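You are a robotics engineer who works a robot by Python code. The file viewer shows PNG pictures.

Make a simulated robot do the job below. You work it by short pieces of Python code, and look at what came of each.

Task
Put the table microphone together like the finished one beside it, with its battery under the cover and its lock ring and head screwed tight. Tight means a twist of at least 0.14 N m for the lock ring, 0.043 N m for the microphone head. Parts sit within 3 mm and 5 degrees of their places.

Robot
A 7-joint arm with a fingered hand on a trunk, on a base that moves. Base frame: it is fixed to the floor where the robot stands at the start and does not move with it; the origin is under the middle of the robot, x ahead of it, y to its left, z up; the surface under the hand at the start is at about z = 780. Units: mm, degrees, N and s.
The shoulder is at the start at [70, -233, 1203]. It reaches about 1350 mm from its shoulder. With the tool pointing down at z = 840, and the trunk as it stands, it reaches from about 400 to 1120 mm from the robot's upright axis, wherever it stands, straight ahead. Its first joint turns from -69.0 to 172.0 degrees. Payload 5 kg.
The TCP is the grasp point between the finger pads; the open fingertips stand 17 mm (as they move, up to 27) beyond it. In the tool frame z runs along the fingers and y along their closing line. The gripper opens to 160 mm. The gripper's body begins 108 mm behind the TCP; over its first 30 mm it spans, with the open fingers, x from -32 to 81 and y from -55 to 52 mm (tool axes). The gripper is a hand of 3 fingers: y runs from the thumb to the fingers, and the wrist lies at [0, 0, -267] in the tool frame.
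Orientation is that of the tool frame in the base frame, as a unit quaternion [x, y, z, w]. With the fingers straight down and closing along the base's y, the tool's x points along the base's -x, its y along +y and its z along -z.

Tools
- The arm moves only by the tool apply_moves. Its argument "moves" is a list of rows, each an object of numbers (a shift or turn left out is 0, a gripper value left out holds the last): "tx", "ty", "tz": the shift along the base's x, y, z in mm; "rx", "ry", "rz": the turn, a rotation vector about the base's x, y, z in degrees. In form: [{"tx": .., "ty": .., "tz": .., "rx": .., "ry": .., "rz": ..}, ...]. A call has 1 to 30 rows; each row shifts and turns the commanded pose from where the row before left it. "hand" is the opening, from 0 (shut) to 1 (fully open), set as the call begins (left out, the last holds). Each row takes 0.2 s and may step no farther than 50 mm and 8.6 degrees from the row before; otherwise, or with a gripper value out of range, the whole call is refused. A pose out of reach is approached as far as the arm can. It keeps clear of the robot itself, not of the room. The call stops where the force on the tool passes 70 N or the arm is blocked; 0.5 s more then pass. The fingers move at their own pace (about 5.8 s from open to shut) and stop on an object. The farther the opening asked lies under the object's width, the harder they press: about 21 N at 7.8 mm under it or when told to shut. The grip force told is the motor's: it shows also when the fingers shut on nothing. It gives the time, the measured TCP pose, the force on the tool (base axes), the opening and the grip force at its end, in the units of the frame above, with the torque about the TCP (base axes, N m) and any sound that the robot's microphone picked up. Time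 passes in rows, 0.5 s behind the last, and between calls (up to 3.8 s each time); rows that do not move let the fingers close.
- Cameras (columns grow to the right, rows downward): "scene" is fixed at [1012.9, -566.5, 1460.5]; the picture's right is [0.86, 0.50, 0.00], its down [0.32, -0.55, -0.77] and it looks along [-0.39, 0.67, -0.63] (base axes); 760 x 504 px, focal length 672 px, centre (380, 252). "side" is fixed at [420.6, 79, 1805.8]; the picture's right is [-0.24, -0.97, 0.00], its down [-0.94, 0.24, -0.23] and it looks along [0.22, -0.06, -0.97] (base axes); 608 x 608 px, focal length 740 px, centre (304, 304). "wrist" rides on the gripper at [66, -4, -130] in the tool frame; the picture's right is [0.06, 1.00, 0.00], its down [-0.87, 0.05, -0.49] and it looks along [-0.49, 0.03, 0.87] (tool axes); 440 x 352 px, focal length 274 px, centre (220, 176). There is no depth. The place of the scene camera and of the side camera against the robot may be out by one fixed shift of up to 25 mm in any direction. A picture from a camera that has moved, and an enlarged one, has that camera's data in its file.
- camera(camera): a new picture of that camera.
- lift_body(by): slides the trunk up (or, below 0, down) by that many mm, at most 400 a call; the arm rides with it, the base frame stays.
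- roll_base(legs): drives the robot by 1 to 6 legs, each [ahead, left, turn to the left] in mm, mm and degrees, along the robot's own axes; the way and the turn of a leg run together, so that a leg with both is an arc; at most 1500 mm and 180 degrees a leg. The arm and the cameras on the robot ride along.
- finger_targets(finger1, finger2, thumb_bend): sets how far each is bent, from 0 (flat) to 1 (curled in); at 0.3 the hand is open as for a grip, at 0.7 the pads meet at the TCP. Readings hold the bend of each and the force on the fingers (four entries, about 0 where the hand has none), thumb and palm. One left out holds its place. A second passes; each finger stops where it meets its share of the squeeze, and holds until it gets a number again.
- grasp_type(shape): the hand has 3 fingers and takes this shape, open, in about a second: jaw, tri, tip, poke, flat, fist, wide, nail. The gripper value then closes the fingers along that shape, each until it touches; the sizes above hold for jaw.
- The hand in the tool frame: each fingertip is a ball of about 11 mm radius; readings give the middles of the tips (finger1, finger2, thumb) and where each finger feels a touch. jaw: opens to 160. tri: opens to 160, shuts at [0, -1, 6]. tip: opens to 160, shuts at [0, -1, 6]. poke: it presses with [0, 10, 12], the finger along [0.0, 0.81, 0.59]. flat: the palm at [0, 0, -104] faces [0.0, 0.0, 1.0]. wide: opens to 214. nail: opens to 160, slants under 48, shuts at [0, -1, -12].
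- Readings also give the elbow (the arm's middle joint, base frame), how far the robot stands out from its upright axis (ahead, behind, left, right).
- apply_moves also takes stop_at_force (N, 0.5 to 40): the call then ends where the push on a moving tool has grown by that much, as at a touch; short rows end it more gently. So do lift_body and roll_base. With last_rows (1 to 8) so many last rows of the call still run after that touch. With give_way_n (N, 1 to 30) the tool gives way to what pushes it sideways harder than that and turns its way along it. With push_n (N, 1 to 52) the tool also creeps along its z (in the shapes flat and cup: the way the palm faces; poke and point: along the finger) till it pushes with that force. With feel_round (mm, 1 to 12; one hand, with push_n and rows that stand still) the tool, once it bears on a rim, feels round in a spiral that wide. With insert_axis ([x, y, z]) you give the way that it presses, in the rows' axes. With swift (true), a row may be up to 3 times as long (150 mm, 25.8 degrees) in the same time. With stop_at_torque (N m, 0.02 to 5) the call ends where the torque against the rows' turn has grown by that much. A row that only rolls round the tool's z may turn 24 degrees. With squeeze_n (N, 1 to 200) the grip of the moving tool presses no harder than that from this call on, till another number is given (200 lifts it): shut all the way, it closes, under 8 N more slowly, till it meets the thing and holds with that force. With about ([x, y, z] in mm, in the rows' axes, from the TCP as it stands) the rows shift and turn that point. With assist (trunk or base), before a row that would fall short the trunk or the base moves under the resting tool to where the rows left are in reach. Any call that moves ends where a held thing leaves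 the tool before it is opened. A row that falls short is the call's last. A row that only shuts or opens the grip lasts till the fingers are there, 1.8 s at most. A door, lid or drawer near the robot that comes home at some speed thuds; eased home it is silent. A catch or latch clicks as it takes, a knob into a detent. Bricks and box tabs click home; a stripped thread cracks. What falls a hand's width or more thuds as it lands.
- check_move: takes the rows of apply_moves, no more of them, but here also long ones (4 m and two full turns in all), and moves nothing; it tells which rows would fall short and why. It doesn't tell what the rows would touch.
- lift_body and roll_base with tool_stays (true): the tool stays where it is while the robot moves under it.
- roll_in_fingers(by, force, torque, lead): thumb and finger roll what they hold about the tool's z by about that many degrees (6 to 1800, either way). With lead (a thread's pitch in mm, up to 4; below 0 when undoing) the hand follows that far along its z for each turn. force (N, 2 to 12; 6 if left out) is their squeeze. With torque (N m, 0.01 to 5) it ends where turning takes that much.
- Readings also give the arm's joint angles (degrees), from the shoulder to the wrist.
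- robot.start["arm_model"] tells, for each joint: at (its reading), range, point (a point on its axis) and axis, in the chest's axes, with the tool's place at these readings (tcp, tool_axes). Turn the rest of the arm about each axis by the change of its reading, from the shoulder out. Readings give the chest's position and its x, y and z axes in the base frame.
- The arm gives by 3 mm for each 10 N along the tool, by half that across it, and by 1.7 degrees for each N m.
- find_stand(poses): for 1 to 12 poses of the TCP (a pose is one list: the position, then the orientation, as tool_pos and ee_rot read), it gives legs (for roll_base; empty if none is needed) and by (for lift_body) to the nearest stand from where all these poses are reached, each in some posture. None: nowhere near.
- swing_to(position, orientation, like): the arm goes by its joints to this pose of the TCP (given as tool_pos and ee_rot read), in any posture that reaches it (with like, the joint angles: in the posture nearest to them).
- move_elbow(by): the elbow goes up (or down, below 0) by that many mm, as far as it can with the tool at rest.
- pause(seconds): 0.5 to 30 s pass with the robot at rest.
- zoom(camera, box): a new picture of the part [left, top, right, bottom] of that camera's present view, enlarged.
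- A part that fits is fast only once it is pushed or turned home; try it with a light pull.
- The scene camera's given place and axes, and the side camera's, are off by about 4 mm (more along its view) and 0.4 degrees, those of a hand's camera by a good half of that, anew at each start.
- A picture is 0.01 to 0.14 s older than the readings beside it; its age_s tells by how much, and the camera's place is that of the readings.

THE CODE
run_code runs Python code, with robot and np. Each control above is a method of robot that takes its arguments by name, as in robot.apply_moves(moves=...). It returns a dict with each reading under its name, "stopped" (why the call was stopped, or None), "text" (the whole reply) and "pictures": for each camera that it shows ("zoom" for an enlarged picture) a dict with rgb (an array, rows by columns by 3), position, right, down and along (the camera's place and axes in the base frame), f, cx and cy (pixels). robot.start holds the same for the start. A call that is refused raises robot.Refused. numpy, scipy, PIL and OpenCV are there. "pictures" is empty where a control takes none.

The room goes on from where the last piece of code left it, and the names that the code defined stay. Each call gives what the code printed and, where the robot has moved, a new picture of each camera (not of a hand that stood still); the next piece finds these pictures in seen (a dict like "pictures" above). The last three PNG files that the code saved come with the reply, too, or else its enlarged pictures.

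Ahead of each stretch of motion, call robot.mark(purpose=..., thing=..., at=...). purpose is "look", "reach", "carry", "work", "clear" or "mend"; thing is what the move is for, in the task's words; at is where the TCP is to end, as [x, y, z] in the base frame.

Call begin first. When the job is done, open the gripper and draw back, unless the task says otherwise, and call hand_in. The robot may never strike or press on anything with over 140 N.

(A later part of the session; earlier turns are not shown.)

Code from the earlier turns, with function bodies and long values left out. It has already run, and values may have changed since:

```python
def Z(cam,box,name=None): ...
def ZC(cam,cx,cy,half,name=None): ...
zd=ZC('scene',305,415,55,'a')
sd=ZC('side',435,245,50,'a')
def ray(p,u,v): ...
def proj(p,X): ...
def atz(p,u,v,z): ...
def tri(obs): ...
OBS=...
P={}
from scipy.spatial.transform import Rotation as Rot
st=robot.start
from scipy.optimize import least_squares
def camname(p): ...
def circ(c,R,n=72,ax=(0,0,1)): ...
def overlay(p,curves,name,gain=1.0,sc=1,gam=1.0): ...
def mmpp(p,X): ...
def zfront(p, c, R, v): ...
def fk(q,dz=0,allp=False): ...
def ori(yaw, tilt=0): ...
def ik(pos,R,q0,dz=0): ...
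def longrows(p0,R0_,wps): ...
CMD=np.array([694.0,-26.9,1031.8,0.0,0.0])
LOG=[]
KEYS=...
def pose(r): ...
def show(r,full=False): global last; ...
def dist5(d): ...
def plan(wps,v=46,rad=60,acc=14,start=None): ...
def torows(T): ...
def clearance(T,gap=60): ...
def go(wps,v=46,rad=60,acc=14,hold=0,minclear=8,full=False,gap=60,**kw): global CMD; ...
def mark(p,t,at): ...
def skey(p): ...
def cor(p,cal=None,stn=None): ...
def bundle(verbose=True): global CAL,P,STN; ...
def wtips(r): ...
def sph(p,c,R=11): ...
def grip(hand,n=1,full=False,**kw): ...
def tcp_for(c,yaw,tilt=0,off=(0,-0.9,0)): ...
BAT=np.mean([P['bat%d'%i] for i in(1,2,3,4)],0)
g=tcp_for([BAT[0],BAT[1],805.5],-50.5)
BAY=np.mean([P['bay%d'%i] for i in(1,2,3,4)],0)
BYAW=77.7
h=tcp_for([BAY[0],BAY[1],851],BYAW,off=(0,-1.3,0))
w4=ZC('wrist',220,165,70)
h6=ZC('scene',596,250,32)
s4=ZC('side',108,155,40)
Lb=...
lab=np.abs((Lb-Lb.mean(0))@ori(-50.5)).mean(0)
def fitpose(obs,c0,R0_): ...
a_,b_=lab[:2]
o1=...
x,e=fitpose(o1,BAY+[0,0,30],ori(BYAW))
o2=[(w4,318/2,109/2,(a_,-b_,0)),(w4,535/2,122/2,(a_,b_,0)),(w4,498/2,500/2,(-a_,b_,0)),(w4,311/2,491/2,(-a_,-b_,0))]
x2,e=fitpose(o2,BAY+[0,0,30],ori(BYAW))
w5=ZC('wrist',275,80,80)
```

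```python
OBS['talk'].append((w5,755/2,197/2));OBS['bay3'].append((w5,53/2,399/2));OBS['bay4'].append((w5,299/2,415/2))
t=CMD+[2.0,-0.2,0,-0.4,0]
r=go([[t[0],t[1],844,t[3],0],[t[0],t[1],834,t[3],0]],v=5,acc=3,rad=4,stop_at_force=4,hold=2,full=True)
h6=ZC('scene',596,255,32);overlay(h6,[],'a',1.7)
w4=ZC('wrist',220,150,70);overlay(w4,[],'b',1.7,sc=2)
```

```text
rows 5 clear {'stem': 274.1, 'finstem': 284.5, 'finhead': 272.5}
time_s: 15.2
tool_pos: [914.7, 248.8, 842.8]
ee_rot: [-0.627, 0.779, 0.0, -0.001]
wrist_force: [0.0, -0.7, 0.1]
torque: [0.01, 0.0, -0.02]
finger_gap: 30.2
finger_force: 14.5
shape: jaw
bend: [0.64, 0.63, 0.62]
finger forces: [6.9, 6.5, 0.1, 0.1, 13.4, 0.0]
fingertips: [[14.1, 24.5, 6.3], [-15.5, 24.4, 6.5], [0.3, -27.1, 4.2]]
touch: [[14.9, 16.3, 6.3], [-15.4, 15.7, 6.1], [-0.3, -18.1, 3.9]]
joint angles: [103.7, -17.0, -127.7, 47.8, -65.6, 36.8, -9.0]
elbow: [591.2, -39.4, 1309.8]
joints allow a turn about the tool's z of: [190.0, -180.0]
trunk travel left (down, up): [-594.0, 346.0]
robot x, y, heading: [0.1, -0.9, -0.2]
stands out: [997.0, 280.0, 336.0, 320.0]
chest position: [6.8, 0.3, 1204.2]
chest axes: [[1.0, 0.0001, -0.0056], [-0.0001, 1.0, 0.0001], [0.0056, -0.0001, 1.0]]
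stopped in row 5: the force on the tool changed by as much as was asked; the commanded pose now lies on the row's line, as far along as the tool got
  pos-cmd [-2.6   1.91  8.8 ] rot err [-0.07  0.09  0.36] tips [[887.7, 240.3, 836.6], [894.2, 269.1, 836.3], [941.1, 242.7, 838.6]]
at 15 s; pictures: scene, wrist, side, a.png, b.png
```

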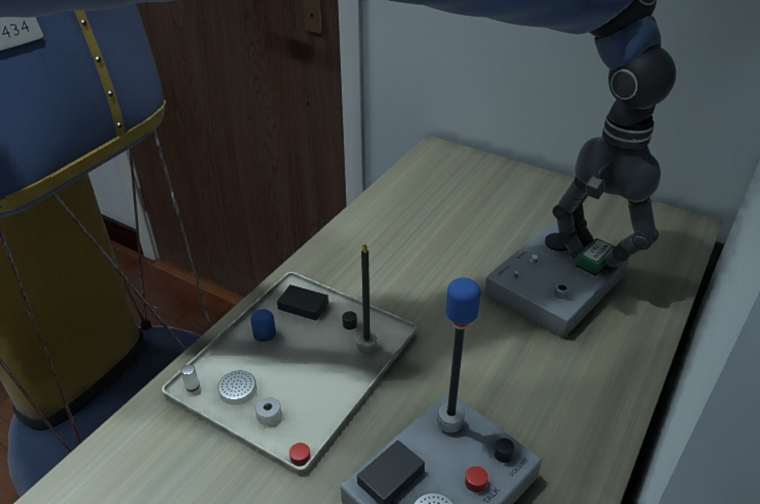

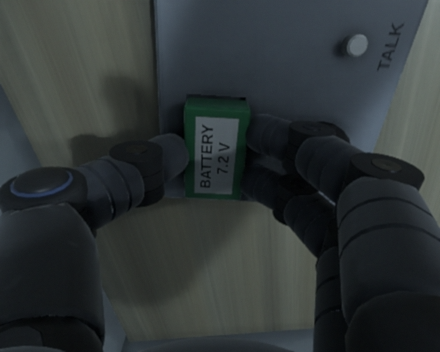

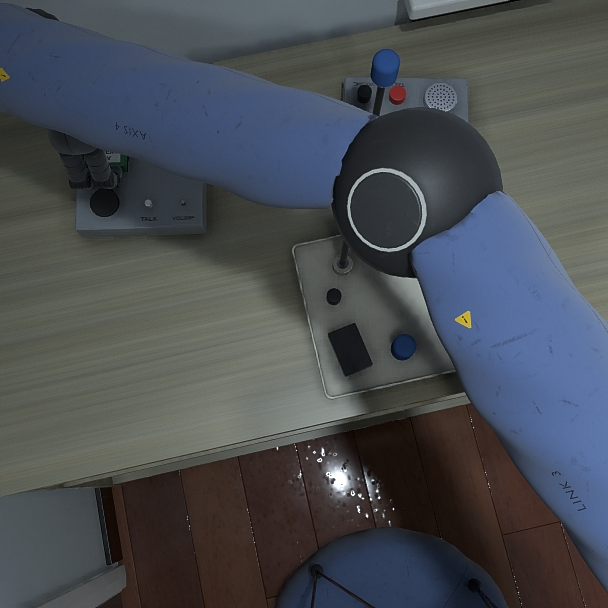

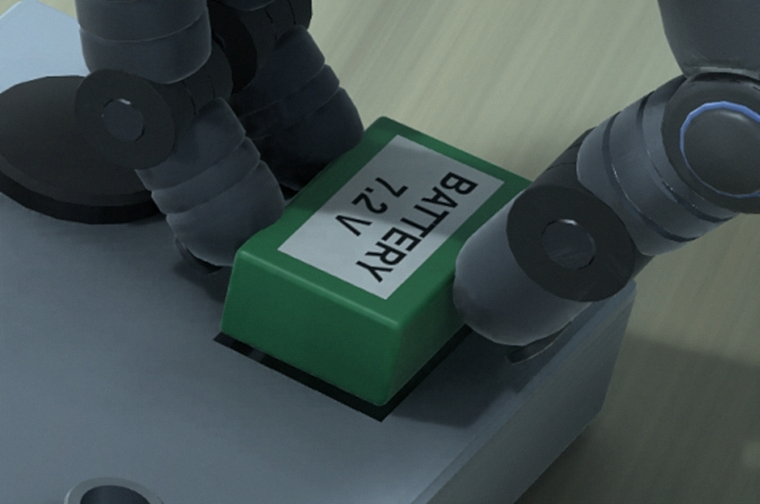

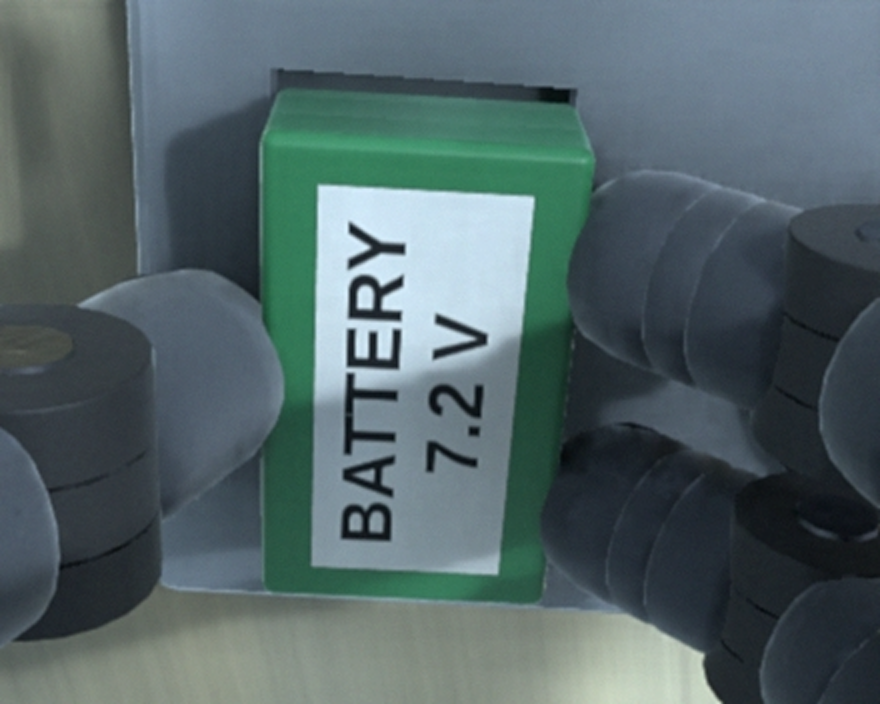

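```python
s4=ZC('side',108,155,40);overlay(s4,[],'a',1.7)
o1=[(h6,397,135,(-a_,b_,0)),(h6,505,181,(-a_,-b_,0)),(h6,386.5,298.5,(a_,-b_,0)),(h6,276.5,249,(a_,b_,0))]
o2=[(w4,318/2,184/2,(a_,-b_,0)),(w4,534/2,197/2,(a_,b_,0)),(w4,498/2,575/2,(-a_,b_,0)),(w4,311/2,566/2,(-a_,-b_,0))]
x2,e=fitpose(o2,BAY+[0,0,30],ori(BYAW));print(x2,x2[:3]-BAY,e)
print(atz(cor(w4),271/2,69/2,BAY[2])-P['bay3'],atz(cor(w4),577/2,89/2,BAY[2])-P['bay4'])
print(np.mean([atz(cor(h6),u,v,x2[2]) for _,u,v,_ in o1],0)-BAY)
print(w4['position']-w5['position'])
```

```text
[916.75 248.97 838.78   0.52  -0.27   0.21] [ 0.18  2.16 20.09] 0.02364587129620026
[ 0.65  1.02 -0.26] [0.9  0.83 0.01]
[-1.06  2.46 20.09]
[  1.3   1.8 -12.6]
at 15 s; pictures: a.png
```

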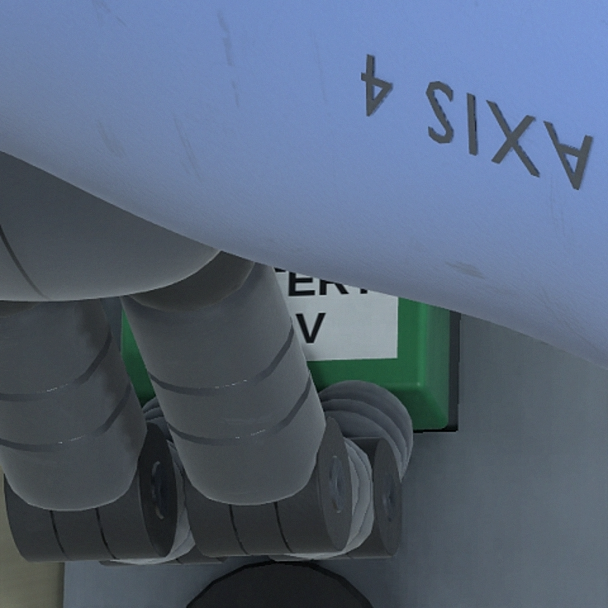

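```python
o1+= [(s4,397.5,357.5,(a_,b_,0))]
x,e=fitpose(o1,BAY+[0,0,30],ori(BYAW));print(x,x[:3]-BAY,e)
c,_=tri([(cor(h6),276.5,249),(cor(s4),397.5,357.5)]);print(c-ori(BYAW)@[a_,b_,0]-BAY,_)
CAMT=np.array([66,-4,-130.5])
def camtcp(p=None):
    p=p or robot.camera(camera='wrist')['pictures']['wrist']
    return p['position']-pose(last)[1]@CAMT
print(camtcp(w4),camtcp(w5),last['tool_pos'],CMD)
```

```text
[915.71 247.76 840.    -0.14  -1.19   0.33] [-0.87  0.94 21.31] 0.1671788159068304
[-0.74  0.86 21.06] [0.16, 0.16]
[915.49 249.07 841.5 ] [914.19 247.27 854.1 ] [914.7, 248.8, 842.8] [917.3  246.89 834.    77.3    0.  ]
at 15 s; pictures: none, as the robot has not moved
```

```python
CMD[2]=839.5
t=CMD+[0.9,-1.0,0,0,0]
r=go([[t[0],t[1],839.5,t[3],0],[t[0],t[1],834,t[3],0]],v=1.5,acc=2,rad=0.1,stop_at_force=4,hold=2)
def chk_bat():
    h6=ZC('scene',596,255,32);overlay(h6,[],'a',1.7)
    s4=ZC('side',108,155,40);overlay(s4,[],'b',1.7)
    return h6,s4
h6,s4=chk_bat();print(camtcp())
```

```text
rows 5 clear {'stem': 275.0, 'finstem': 283.8, 'finhead': 271.8}
stopped: stopped in row 2: the force on the tool changed by as much as was asked; the commanded pose now lies on the row's line, as far along as the tool got | time_s=16.2 tool_pos=[915.0, 247.9, 841.8] wrist_force=[0.3, 0.2, -0.1] torque=[0.0, -0.01, 0.01] finger_gap=30.2 finger_force=14.3 finger forces=[6.8, 6.7, 0.0, 0.0, 13.5, 0.0] fingertips=[[14.1, 24.5, 6.3], [-15.5, 24.4, 6.5], [0.3, -27.1, 4.2]] joint angles=[103.7, -17.0, -127.8, 47.7, -65.6, 36.8, -9.1]
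  extra {'touch': [[15.3, 16.2, 6.1], [-15.1, 16.4, 6.2], [0.0, -18.0, 4.1]], "joints allow a turn about the tool's z of": [190.0, -180.0], 'stopped in row 2': "the force on the tool changed by as much as was asked; the commanded pose now lies on the row's line, as far along as the tool got"}
  pos-cmd [-3.2   2.01  7.8 ] rot err [-0.07  0.09  0.36] tips [[888.0, 239.4, 835.6], [894.5, 268.2, 835.3], [941.4, 241.8, 837.6]]
[915.69 248.87 843.8 ]
at 16 s; pictures: scene, wrist, side, a.png, b.png
```

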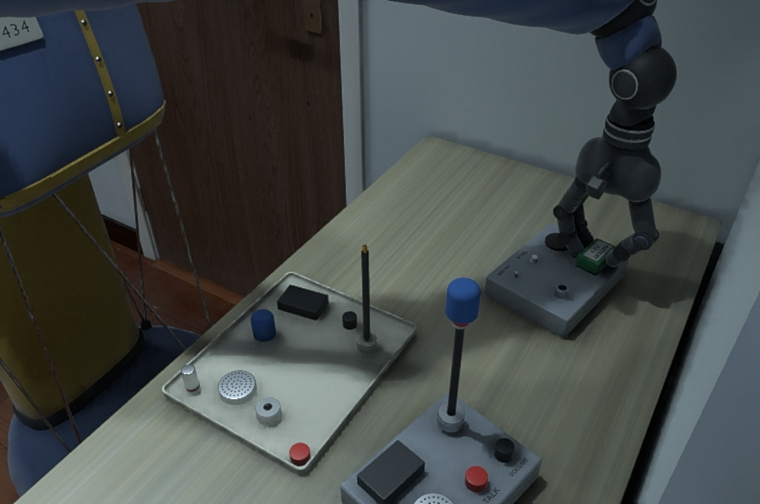

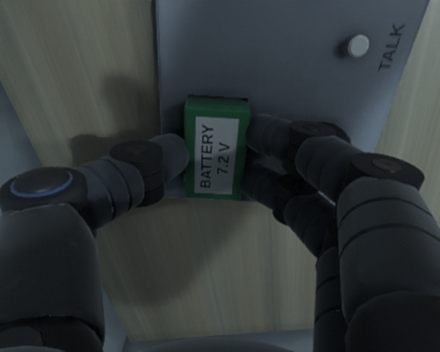

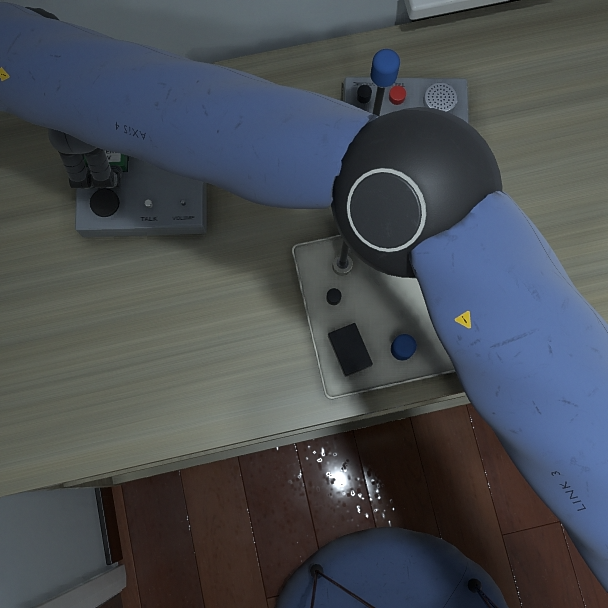

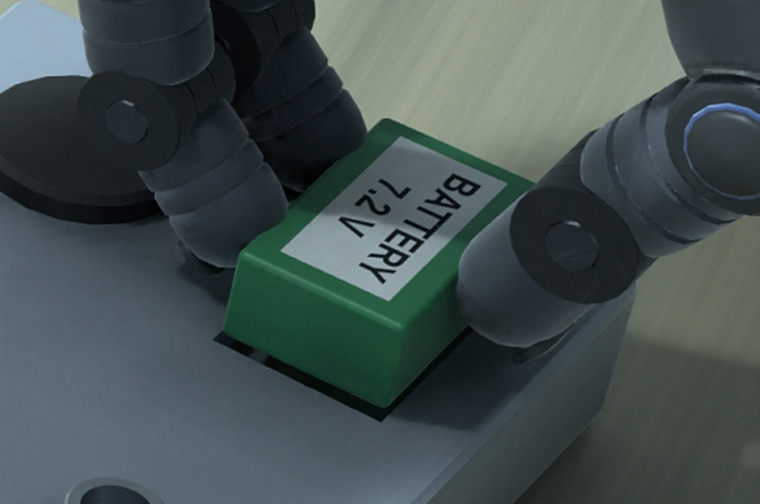

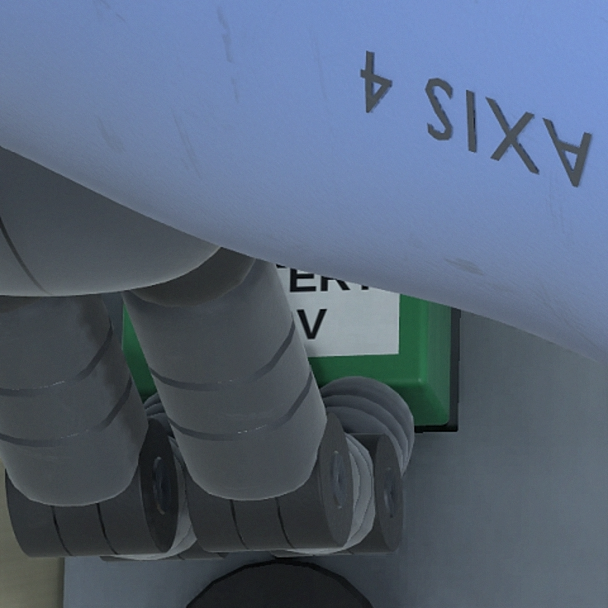

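```python
c,_=tri([(cor(h6),280.5,251),(cor(s4),399,353.5)]);d=c-ori(BYAW)@[a_,b_,0]-BAY;print(d,d@ori(BYAW),_)
def rect(c,yaw,a,b): return np.array([np.array(c)+ori(yaw)@[sx*a,sy*b,0] for sx,sy in((1,1),(1,-1),(-1,-1),(-1,1),(1,1))])
h7=ZC('scene',592,262,20);s7=ZC('side',120,164,20);w7=ZC('wrist',217,115,35)
bayc=np.array([P['bay%d'%i] for i in(1,2,3,4,1)])
cv=[rect(BAY+d,BYAW,27.5,16.5),rect(BAY+d-[0,0,20],BYAW,27.5,16.5)]
overlay(h7,cv,'a',1.8);overlay(s7,cv,'b',1.8);overlay(w7,[],'c',1.8,sc=2)
```

```text
[ 0.02  0.49 21.12] [ -0.48   0.08 -21.12] [0.07, 0.07]
at 16 s; pictures: a.png, b.png, c.png
```

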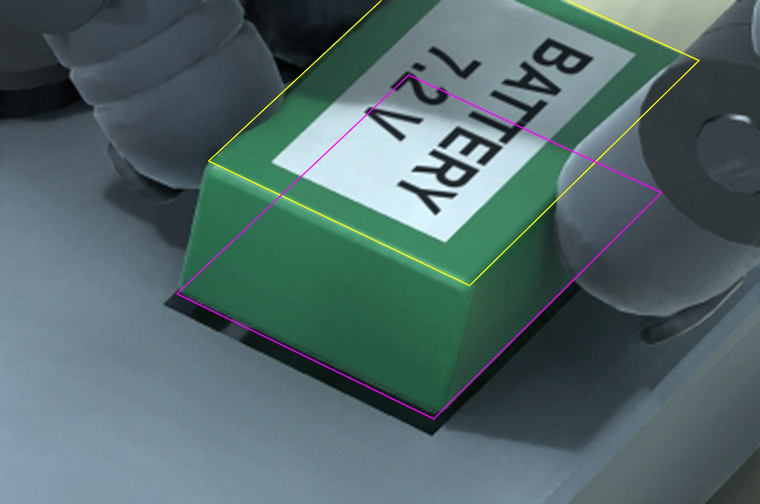

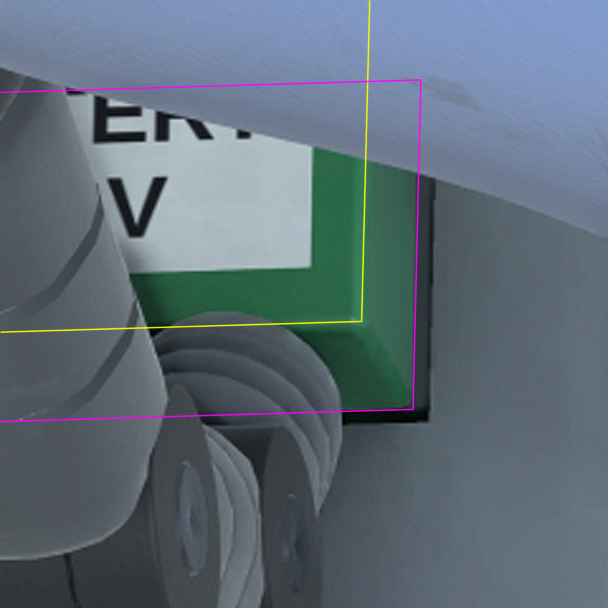

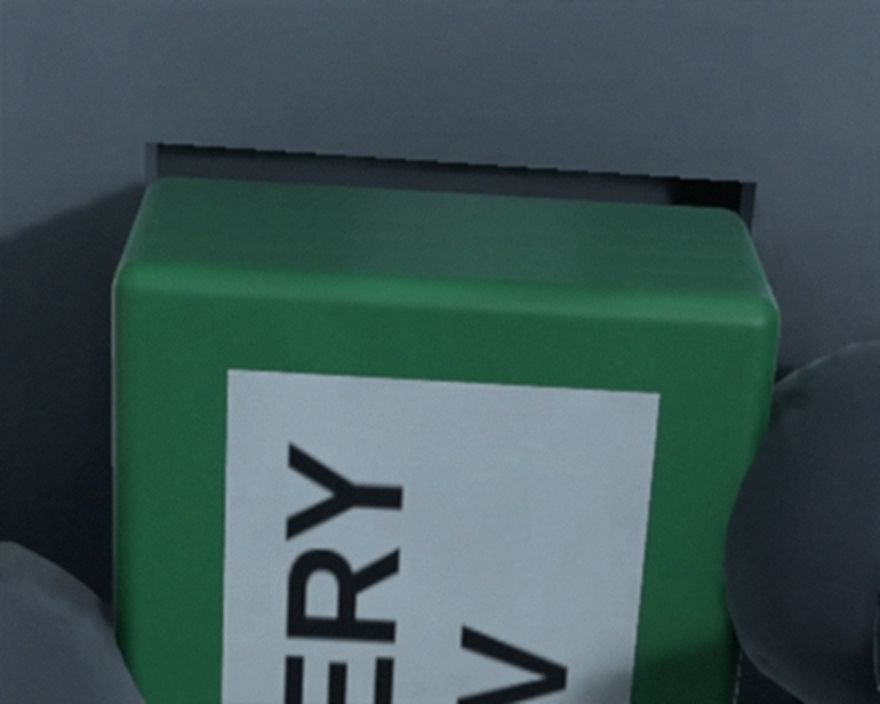

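```python
CMD[2]=839.5
t=CMD.copy();t[:3]+=ori(BYAW)@[0.9,0,0]
r=go([[t[0],t[1],839.5,t[3],0],[t[0],t[1],834,t[3],0]],v=1.0,acc=2,rad=0.1,stop_at_force=4,hold=2)
h6,s4=chk_bat();print(camtcp())
```

```text
rows 7 clear {'stem': 274.2, 'finstem': 282.9, 'finhead': 270.9}
stopped: stopped in row 4: the force on the tool changed by as much as was asked; the commanded pose now lies on the row's line, as far along as the tool got | time_s=17.4 tool_pos=[916.9, 245.6, 841.2] wrist_force=[-0.2, 0.2, -0.4] torque=[-0.02, 0.03, -0.01] finger_gap=30.2 finger_force=15.4 finger forces=[6.9, 6.9, 0.0, 0.0, 13.7, 0.1] fingertips=[[14.1, 24.5, 6.3], [-15.5, 24.4, 6.5], [0.3, -27.1, 4.2]] joint angles=[103.7, -16.9, -127.8, 47.8, -65.6, 36.8, -9.2]
  extra {'touch': [[15.5, 15.7, 6.1], [-15.2, 17.1, 6.4], [-0.2, -17.7, 3.7]], "joints allow a turn about the tool's z of": [190.0, -180.0], 'stopped in row 4': "the force on the tool changed by as much as was asked; the commanded pose now lies on the row's line, as far along as the tool got"}
  pos-cmd [-1.11  0.59  7.2 ] rot err [-0.07  0.09  0.36] tips [[889.9, 237.1, 835.0], [896.4, 265.9, 834.7], [943.3, 239.5, 837.0]]
[917.59 245.87 841.3 ]
at 17 s; pictures: scene, wrist, side, a.png, b.png
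```

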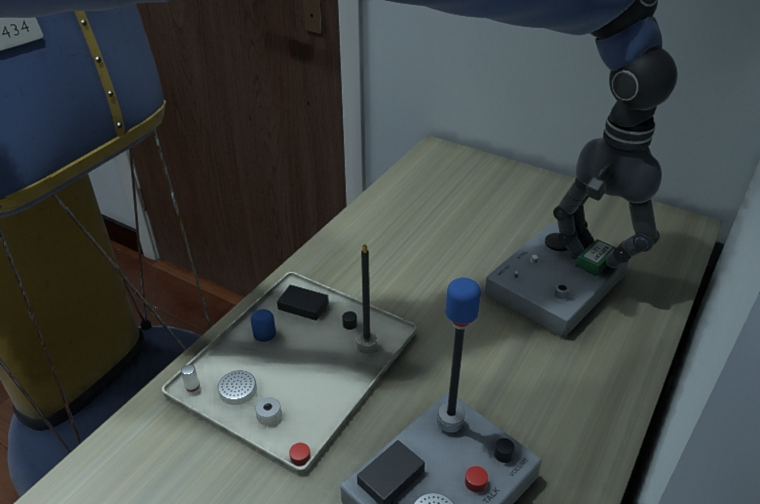

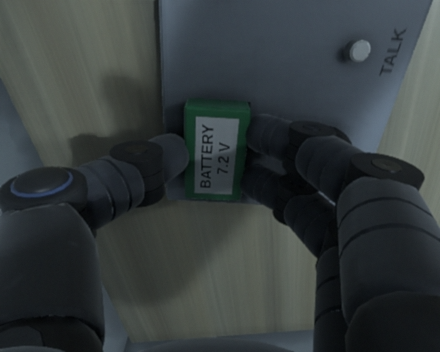

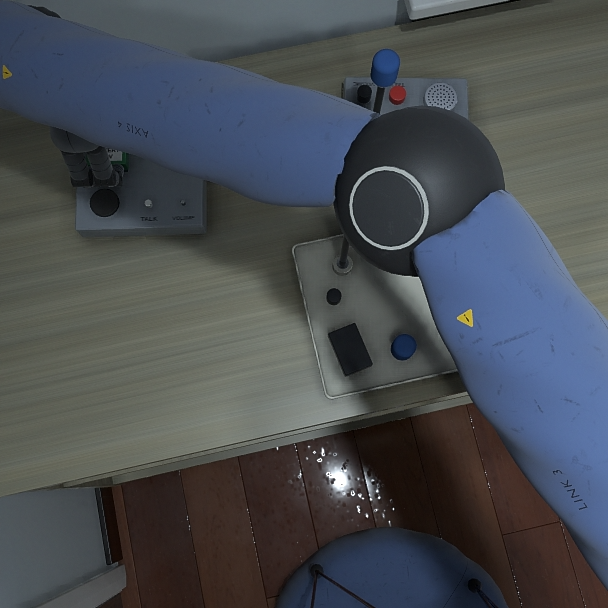

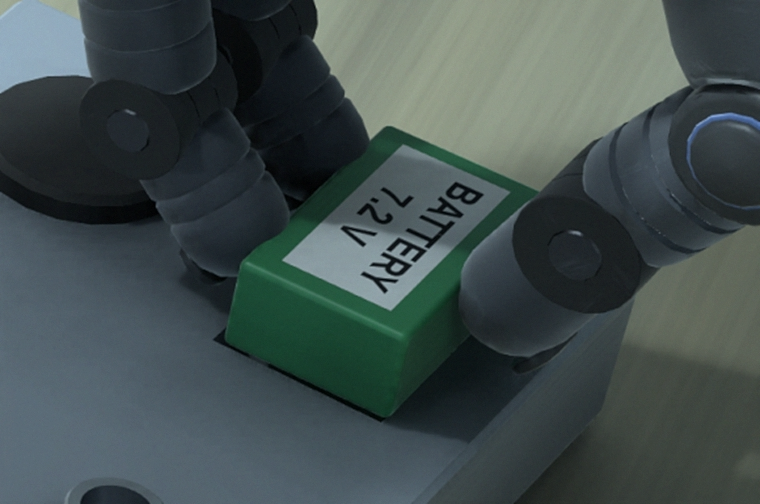

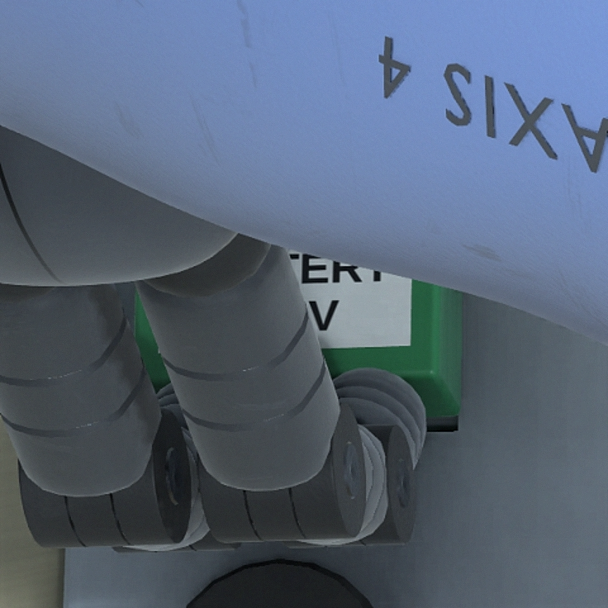

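```python
c,_=tri([(cor(h6),283,260),(cor(s4),410.5,345.5)]);d=c-ori(BYAW)@[a_,b_,0]-BAY;print(d,d@ori(BYAW),_)
CMD[2]=839
mark('work','battery',[917.5,246,834])
r=robot.apply_moves(moves=[{'tx':0}]*3,push_n=6,feel_round=3);show(r,True)
h6,s4=chk_bat();print(camtcp())
```

```text
[ 1.15 -1.81 21.04] [  1.52  -1.5  -21.04] [0.02, 0.02]
time_s: 34.6
tool_pos: [914.8, 247.1, 835.8]
ee_rot: [-0.624, 0.781, 0.0, 0.0]
wrist_force: [1.1, -3.3, 6.6]
mean force: [0.06, 0.8, 3.76]
torque: [0.0, -0.08, -0.03]
finger_gap: 30.6
finger_force: 14.8
shape: jaw
bend: [0.64, 0.64, 0.61]
finger forces: [7.9, 6.9, 0.1, 0.1, 17.8, 0.0]
fingertips: [[14.6, 23.3, 5.9], [-15.2, 23.0, 5.9], [-0.3, -28.2, 4.2]]
touch: [[14.5, 16.1, 8.4], [-15.4, 15.0, 5.7], [-0.2, -20.2, 7.2]]
joint angles: [103.0, -16.6, -126.8, 47.9, -66.1, 35.5, -9.1]
elbow: [591.3, -46.9, 1302.0]
joints allow a turn about the tool's z of: [190.0, -180.0]
the tool went since the first touch: [-1.6, -0.1, -2.8]
trunk travel left (down, up): [-594.0, 346.0]
robot x, y, heading: [0.1, -0.9, -0.2]
stands out: [997.0, 280.0, 334.0, 320.0]
chest position: [5.5, -1.0, 1204.1]
chest axes: [[1.0, 0.0, -0.005], [0.0, 1.0, 0.0005], [0.005, -0.0005, 1.0]]
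  pos-cmd [-3.21  2.09 -3.2 ] rot err [ 0.    0.   -0.05] tips [[888.9, 238.0, 829.9], [895.7, 267.0, 829.9], [942.4, 241.2, 831.6]]
[914.37 246.66 836.  ]
at 35 s; pictures: scene, wrist, side, a.png, b.png
```

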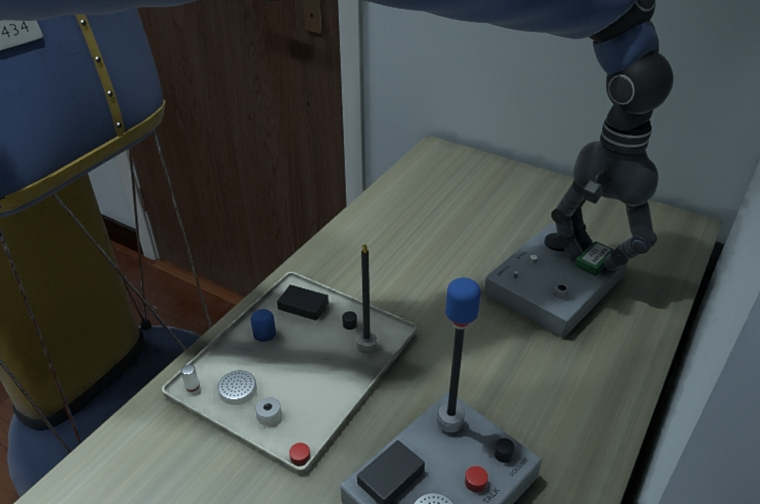

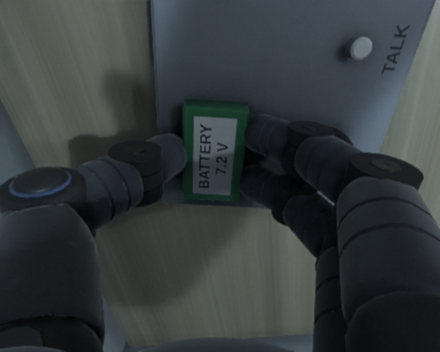

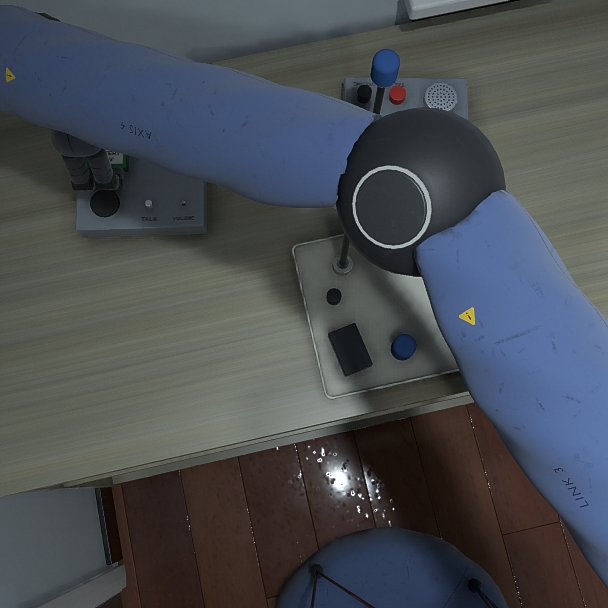

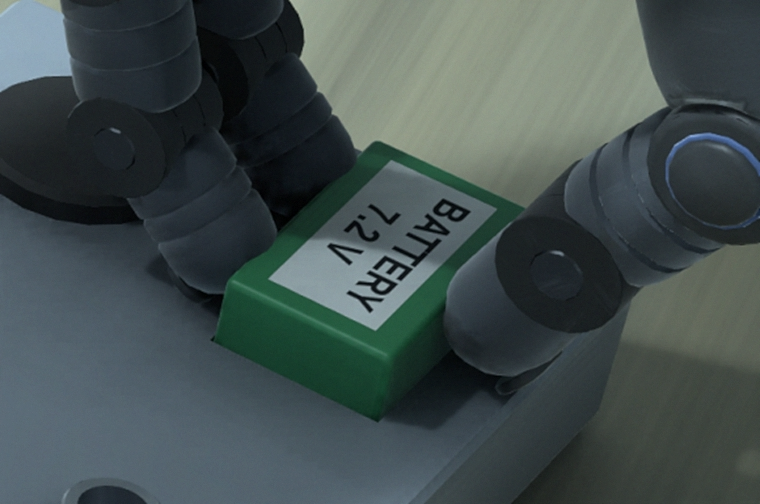

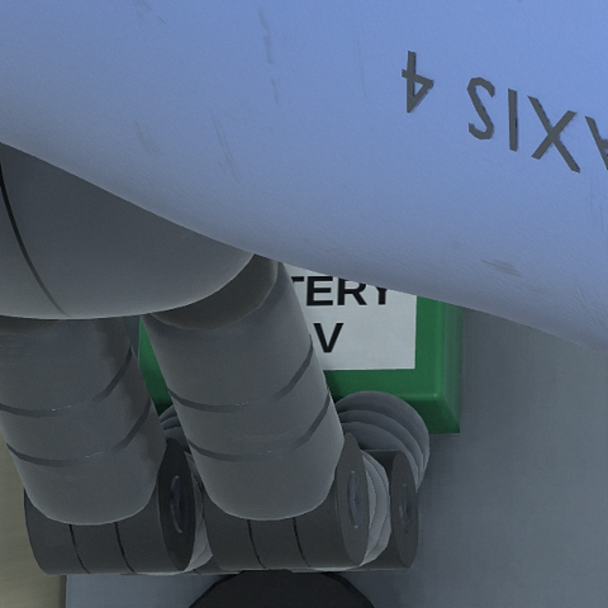

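```python
CMD=np.array([916,247,832.,77.3,0])
mark('clear','battery',[916,247,836])
r=robot.apply_moves(moves=[{'tz':1},{'tz':1},{'tz':1},{'tz':1}],hand=58/160);CMD[2]+=4;show(r)
h6,s4=chk_bat();print(camtcp())
```

```text
stopped: None | time_s=35.9 tool_pos=[913.1, 246.9, 837.8] wrist_force=[2.8, -0.5, 2.4] torque=[0.01, 0.01, 0.02] finger_gap=62.0 finger_force=0.0 finger forces=[1.8, 1.5, 0.0, 0.1, 0.0, 0.0] fingertips=[[15.1, 41.1, 5.4], [-15.1, 38.8, 6.8], [0.1, -43.4, 4.9]] joint angles=[103.1, -16.7, -126.8, 47.7, -66.2, 35.8, -9.3]
  extra {'touch': [[8.8, 48.2, 13.7], [-9.1, 43.8, 14.0], None], "joints allow a turn about the tool's z of": [190.0, -180.0]}
  pos-cmd [-2.9 -0.1  1.8] rot err [ 0.09  0.07 -0.05] tips [[869.7, 241.3, 832.4], [878.6, 270.2, 831.1], [955.4, 237.2, 832.8]]
[914.7  248.36 838.59]
at 36 s; pictures: scene, wrist, side, a.png, b.png
```

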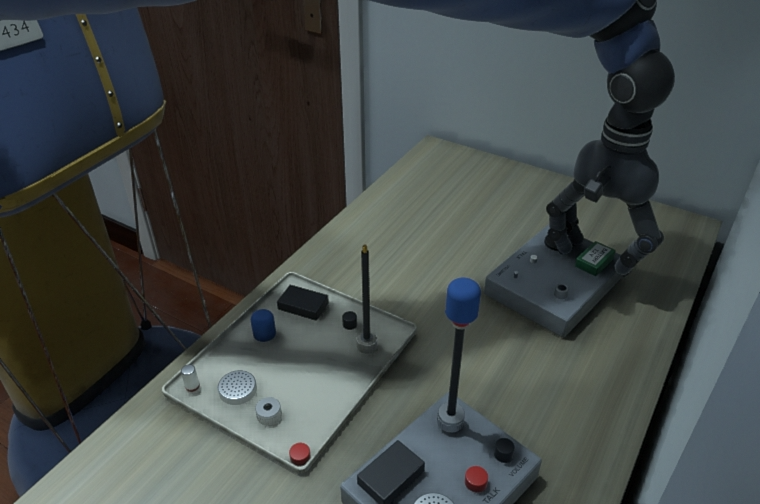

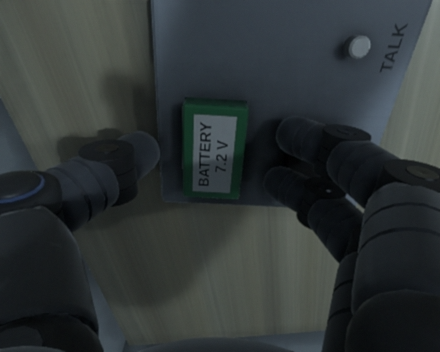

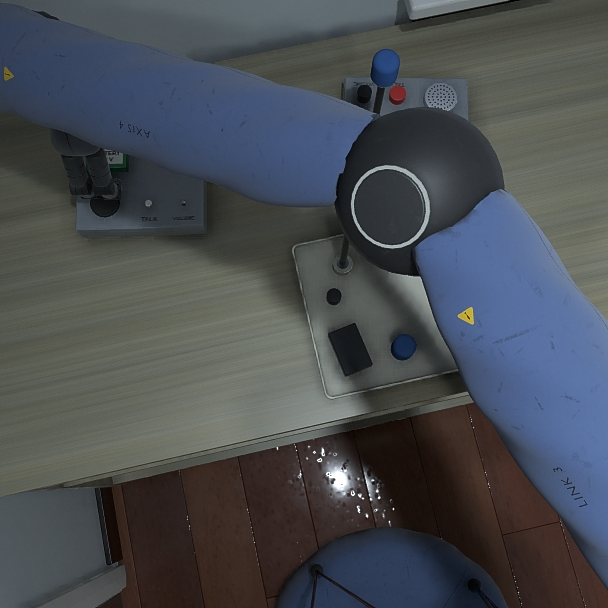

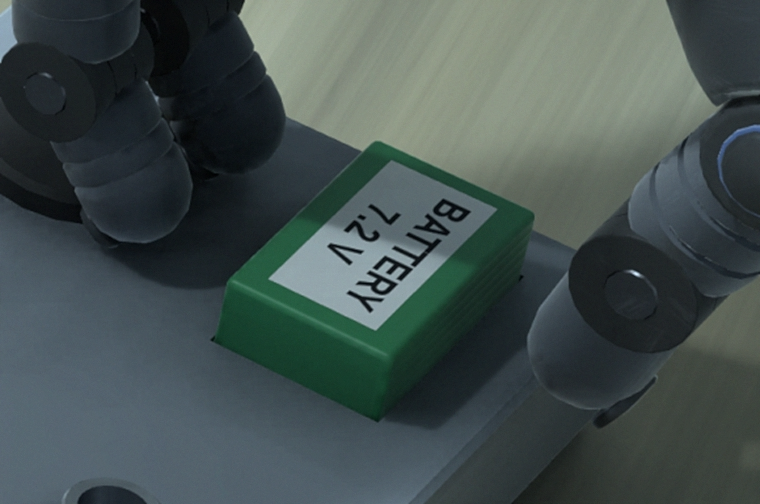

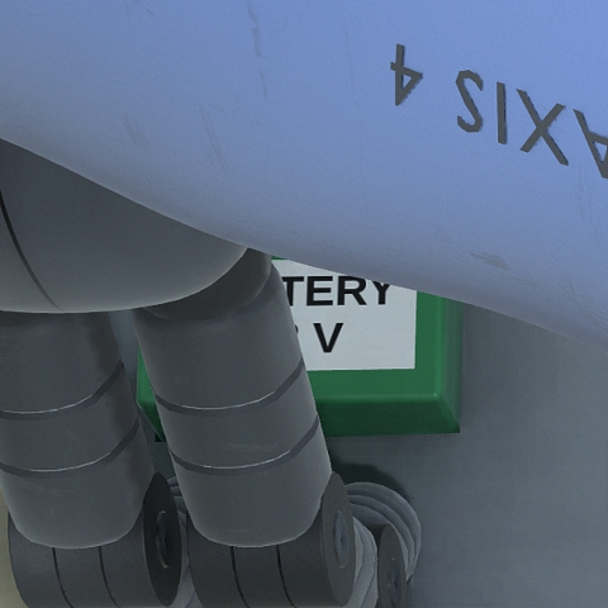

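```python
c,_=tri([(cor(h6),269,280),(cor(s4),415,368)]);d=c-ori(BYAW)@[a_,b_,0]-BAY;print(d,_)
mark('work','battery',[916,246,846])
r=go([[916,246,856,77.3,0]],v=9,acc=7,hold=9,hand=0)
r=robot.apply_moves(moves=[{'tz':-2}]*10,stop_at_force=22);show(r,True)
h6,s4=chk_bat();print(camtcp())
```

```text
[-0.5  -0.91 14.99] [0.11, 0.11]
rows 4 clear {'stem': 273.7, 'finstem': 283.4, 'finhead': 271.4}
stopped: None | time_s=39.0 tool_pos=[914.0, 246.7, 856.1] wrist_force=[-0.4, 0.3, 0.1] torque=[0.0, -0.01, -0.01] finger_gap=0.0 finger_force=2.3 finger forces=[0.0, 0.0, 0.0, 0.1, 0.0, 0.0] fingertips=[[15.2, 6.6, 4.8], [-15.2, 5.9, 5.2], [0.0, -5.5, 4.2]] joint angles=[104.4, -16.4, -126.2, 48.3, -67.0, 36.4, -9.4]
  extra {'mean force': [0.14, 0.21, 0.03], "joints allow a turn about the tool's z of": [190.0, -180.0]}
  pos-cmd [-2.   0.7  0.1] rot err [ 0.09  0.07 -0.05] tips [[904.2, 233.3, 851.3], [911.6, 262.8, 850.9], [919.4, 245.5, 851.9]]
time_s: 41.8
tool_pos: [915.9, 246.1, 848.6]
ee_rot: [-0.624, 0.781, 0.0, 0.005]
wrist_force: [1.1, -0.8, 3.9]
torque: [0.0, -0.03, -0.04]
finger_gap: 0.0
finger_force: 14.6
shape: jaw
bend: [0.72, 0.72, 0.7]
finger forces: [0.1, 0.0, 0.0, 0.0, 0.1, 0.0]
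fingertips: [[15.2, 6.6, 4.2], [-14.9, 5.3, 5.0], [0.2, -3.9, 3.1]]
joint angles: [103.8, -16.2, -126.1, 48.3, -66.6, 35.4, -9.2]
elbow: [589.5, -44.9, 1308.8]
joints allow a turn about the tool's z of: [190.0, -180.0]
trunk travel left (down, up): [-594.0, 346.0]
robot x, y, heading: [0.1, -0.9, -0.2]
stands out: [982.0, 280.0, 333.0, 319.0]
chest position: [5.9, -0.2, 1204.0]
chest axes: [[1.0, 0.0, -0.0053], [0.0, 1.0, 0.0004], [0.0053, -0.0004, 1.0]]
heard: snap
stopped in row 10: the force on the tool changed by as much as was asked; the commanded pose now lies on the row's line, as far along as the tool got
  pos-cmd [-0.1  0.1 -7.4] rot err [ 0.36 -0.45 -0.05] tips [[906.1, 232.8, 844.2], [914.1, 261.8, 843.7], [919.7, 245.1, 845.5]]
[916.18 246.87 848.7 ]
at 42 s; pictures: scene, wrist, side, a.png, b.png
```

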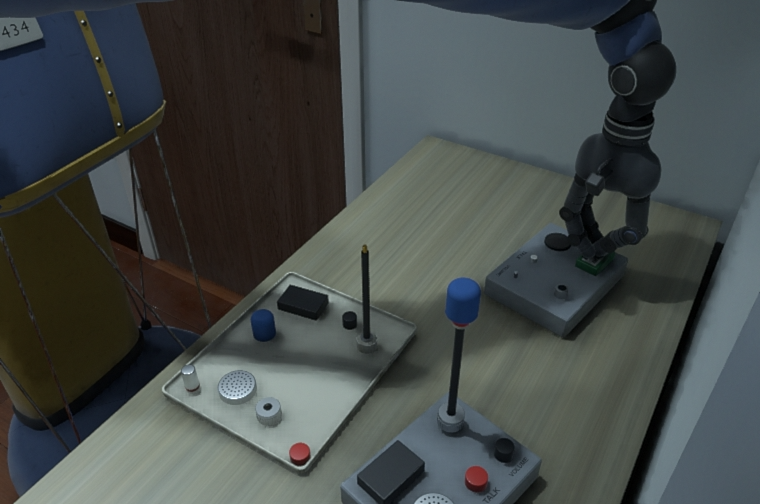

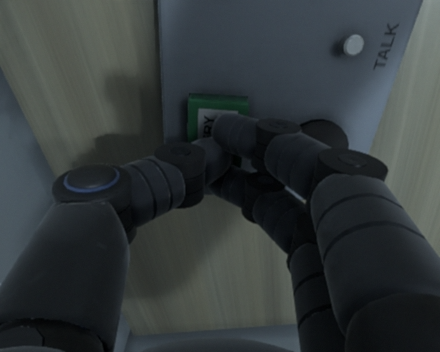

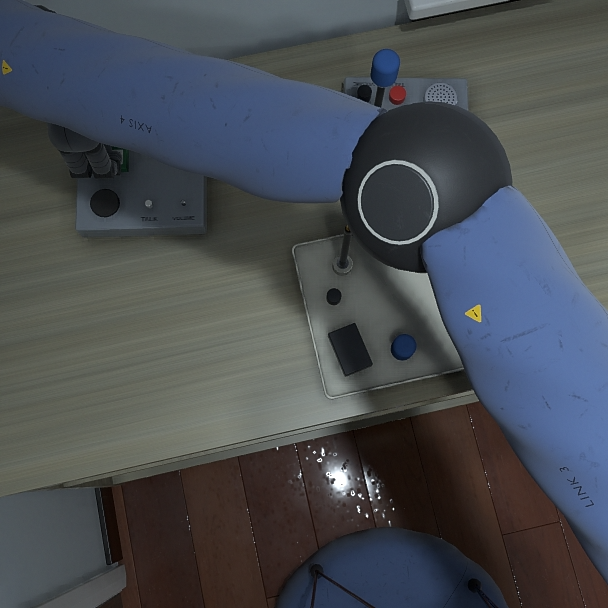

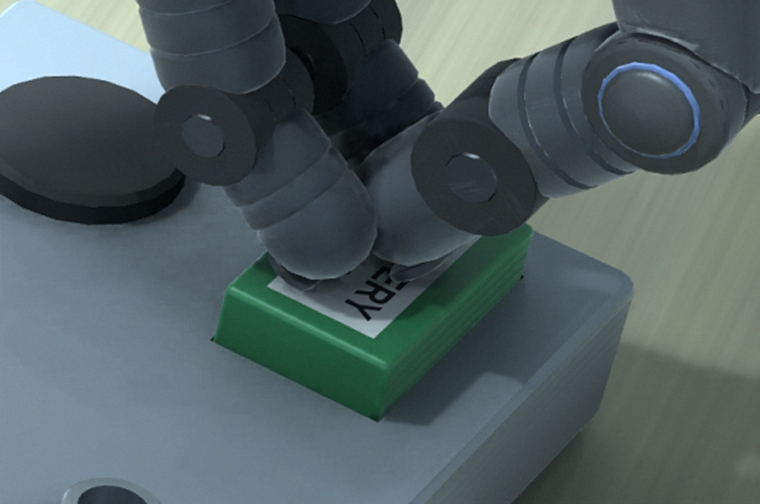

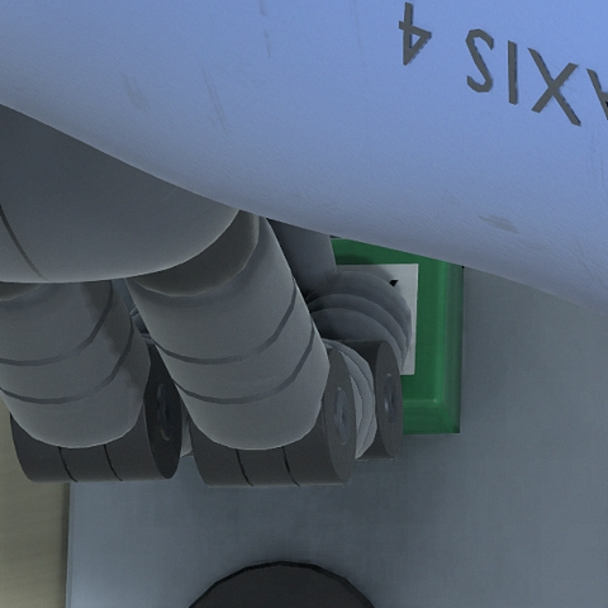

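```python
def show(r,full=False):
    global last
    last=r;LOG.append(r)
    print('stopped:',r['stopped'],'|',' '.join(f"{k}={r.get(k)}" for k in KEYS))
    known=set(st.keys())
    ex={k:v for k,v in r.items() if k not in known and not k.startswith('stopped')}
    if ex: print('  extra',ex)
    if full: print(r['text'])
    p,R=pose(r)
    print('  pos-cmd',p-CMD[:3],'cam-cmd',camtcp()-CMD[:3],'rot err',np.degrees(Rot.from_matrix(R@ori(*CMD[3:]).T).as_rotvec()),'tips',np.round([p+R@np.array(t) for t in r['fingertips']],1).tolist())
def here(): return (pose(last)[0]+camtcp())/2
CMD=np.array([916,246.5,847.4,77.3,0])
COV=np.mean([P['cov%d'%i] for i in(1,2,3,4)],0)
g=tcp_for([COV[0],COV[1],803.3],7.9,off=(0,-1.3,0))
mark('reach','cover',g)
r=go([[916,246.5,915,77.3,0],[680,100,930,25,0],[g[0],g[1],890,7.9,0],[g[0],g[1],828,7.9,0]],rad=[40,120,45],acc=14,hand=58/160)
w=ZC('wrist',220,150,88);overlay(w,[np.array([P['cov%d'%i] for i in(1,2,3,4,1)])],'a',1.3,sc=2)
s8=ZC('side',141,185,72);overlay(s8,[],'b',1.6)
h8=ZC('scene',565,268,42);overlay(h8,[],'c',1.6)
```

```text
rows 16 clear {'stem': 29.0, 'finstem': 201.5, 'finhead': 189.5}
stopped: None | time_s=46.1 tool_pos=[573.5, -15.4, 829.5] wrist_force=[-0.5, 1.0, -0.1] torque=[-0.02, -0.03, -0.03] finger_gap=57.9 finger_force=0.0 finger forces=[0.0, 0.0, 0.0, 0.0, 0.1, 0.1] fingertips=[[15.5, 39.4, 6.2], [-15.4, 39.4, 6.2], [-0.2, -41.1, 5.2]] joint angles=[107.3, 21.8, -112.6, 124.8, -68.1, 3.9, 92.9]
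  extra {"joints allow a turn about the tool's z of": [80.0, -270.0]}
  pos-cmd [-1.5   1.26  1.5 ] cam-cmd [0.1  1.89 2.73] rot err [ 0.01 -0.11 -0.1 ] tips [[552.8, 21.5, 823.3], [583.4, 25.7, 823.3], [579.3, -56.1, 824.3]]
at 46 s; pictures: scene, wrist, side, a.png, b.png, c.png
```

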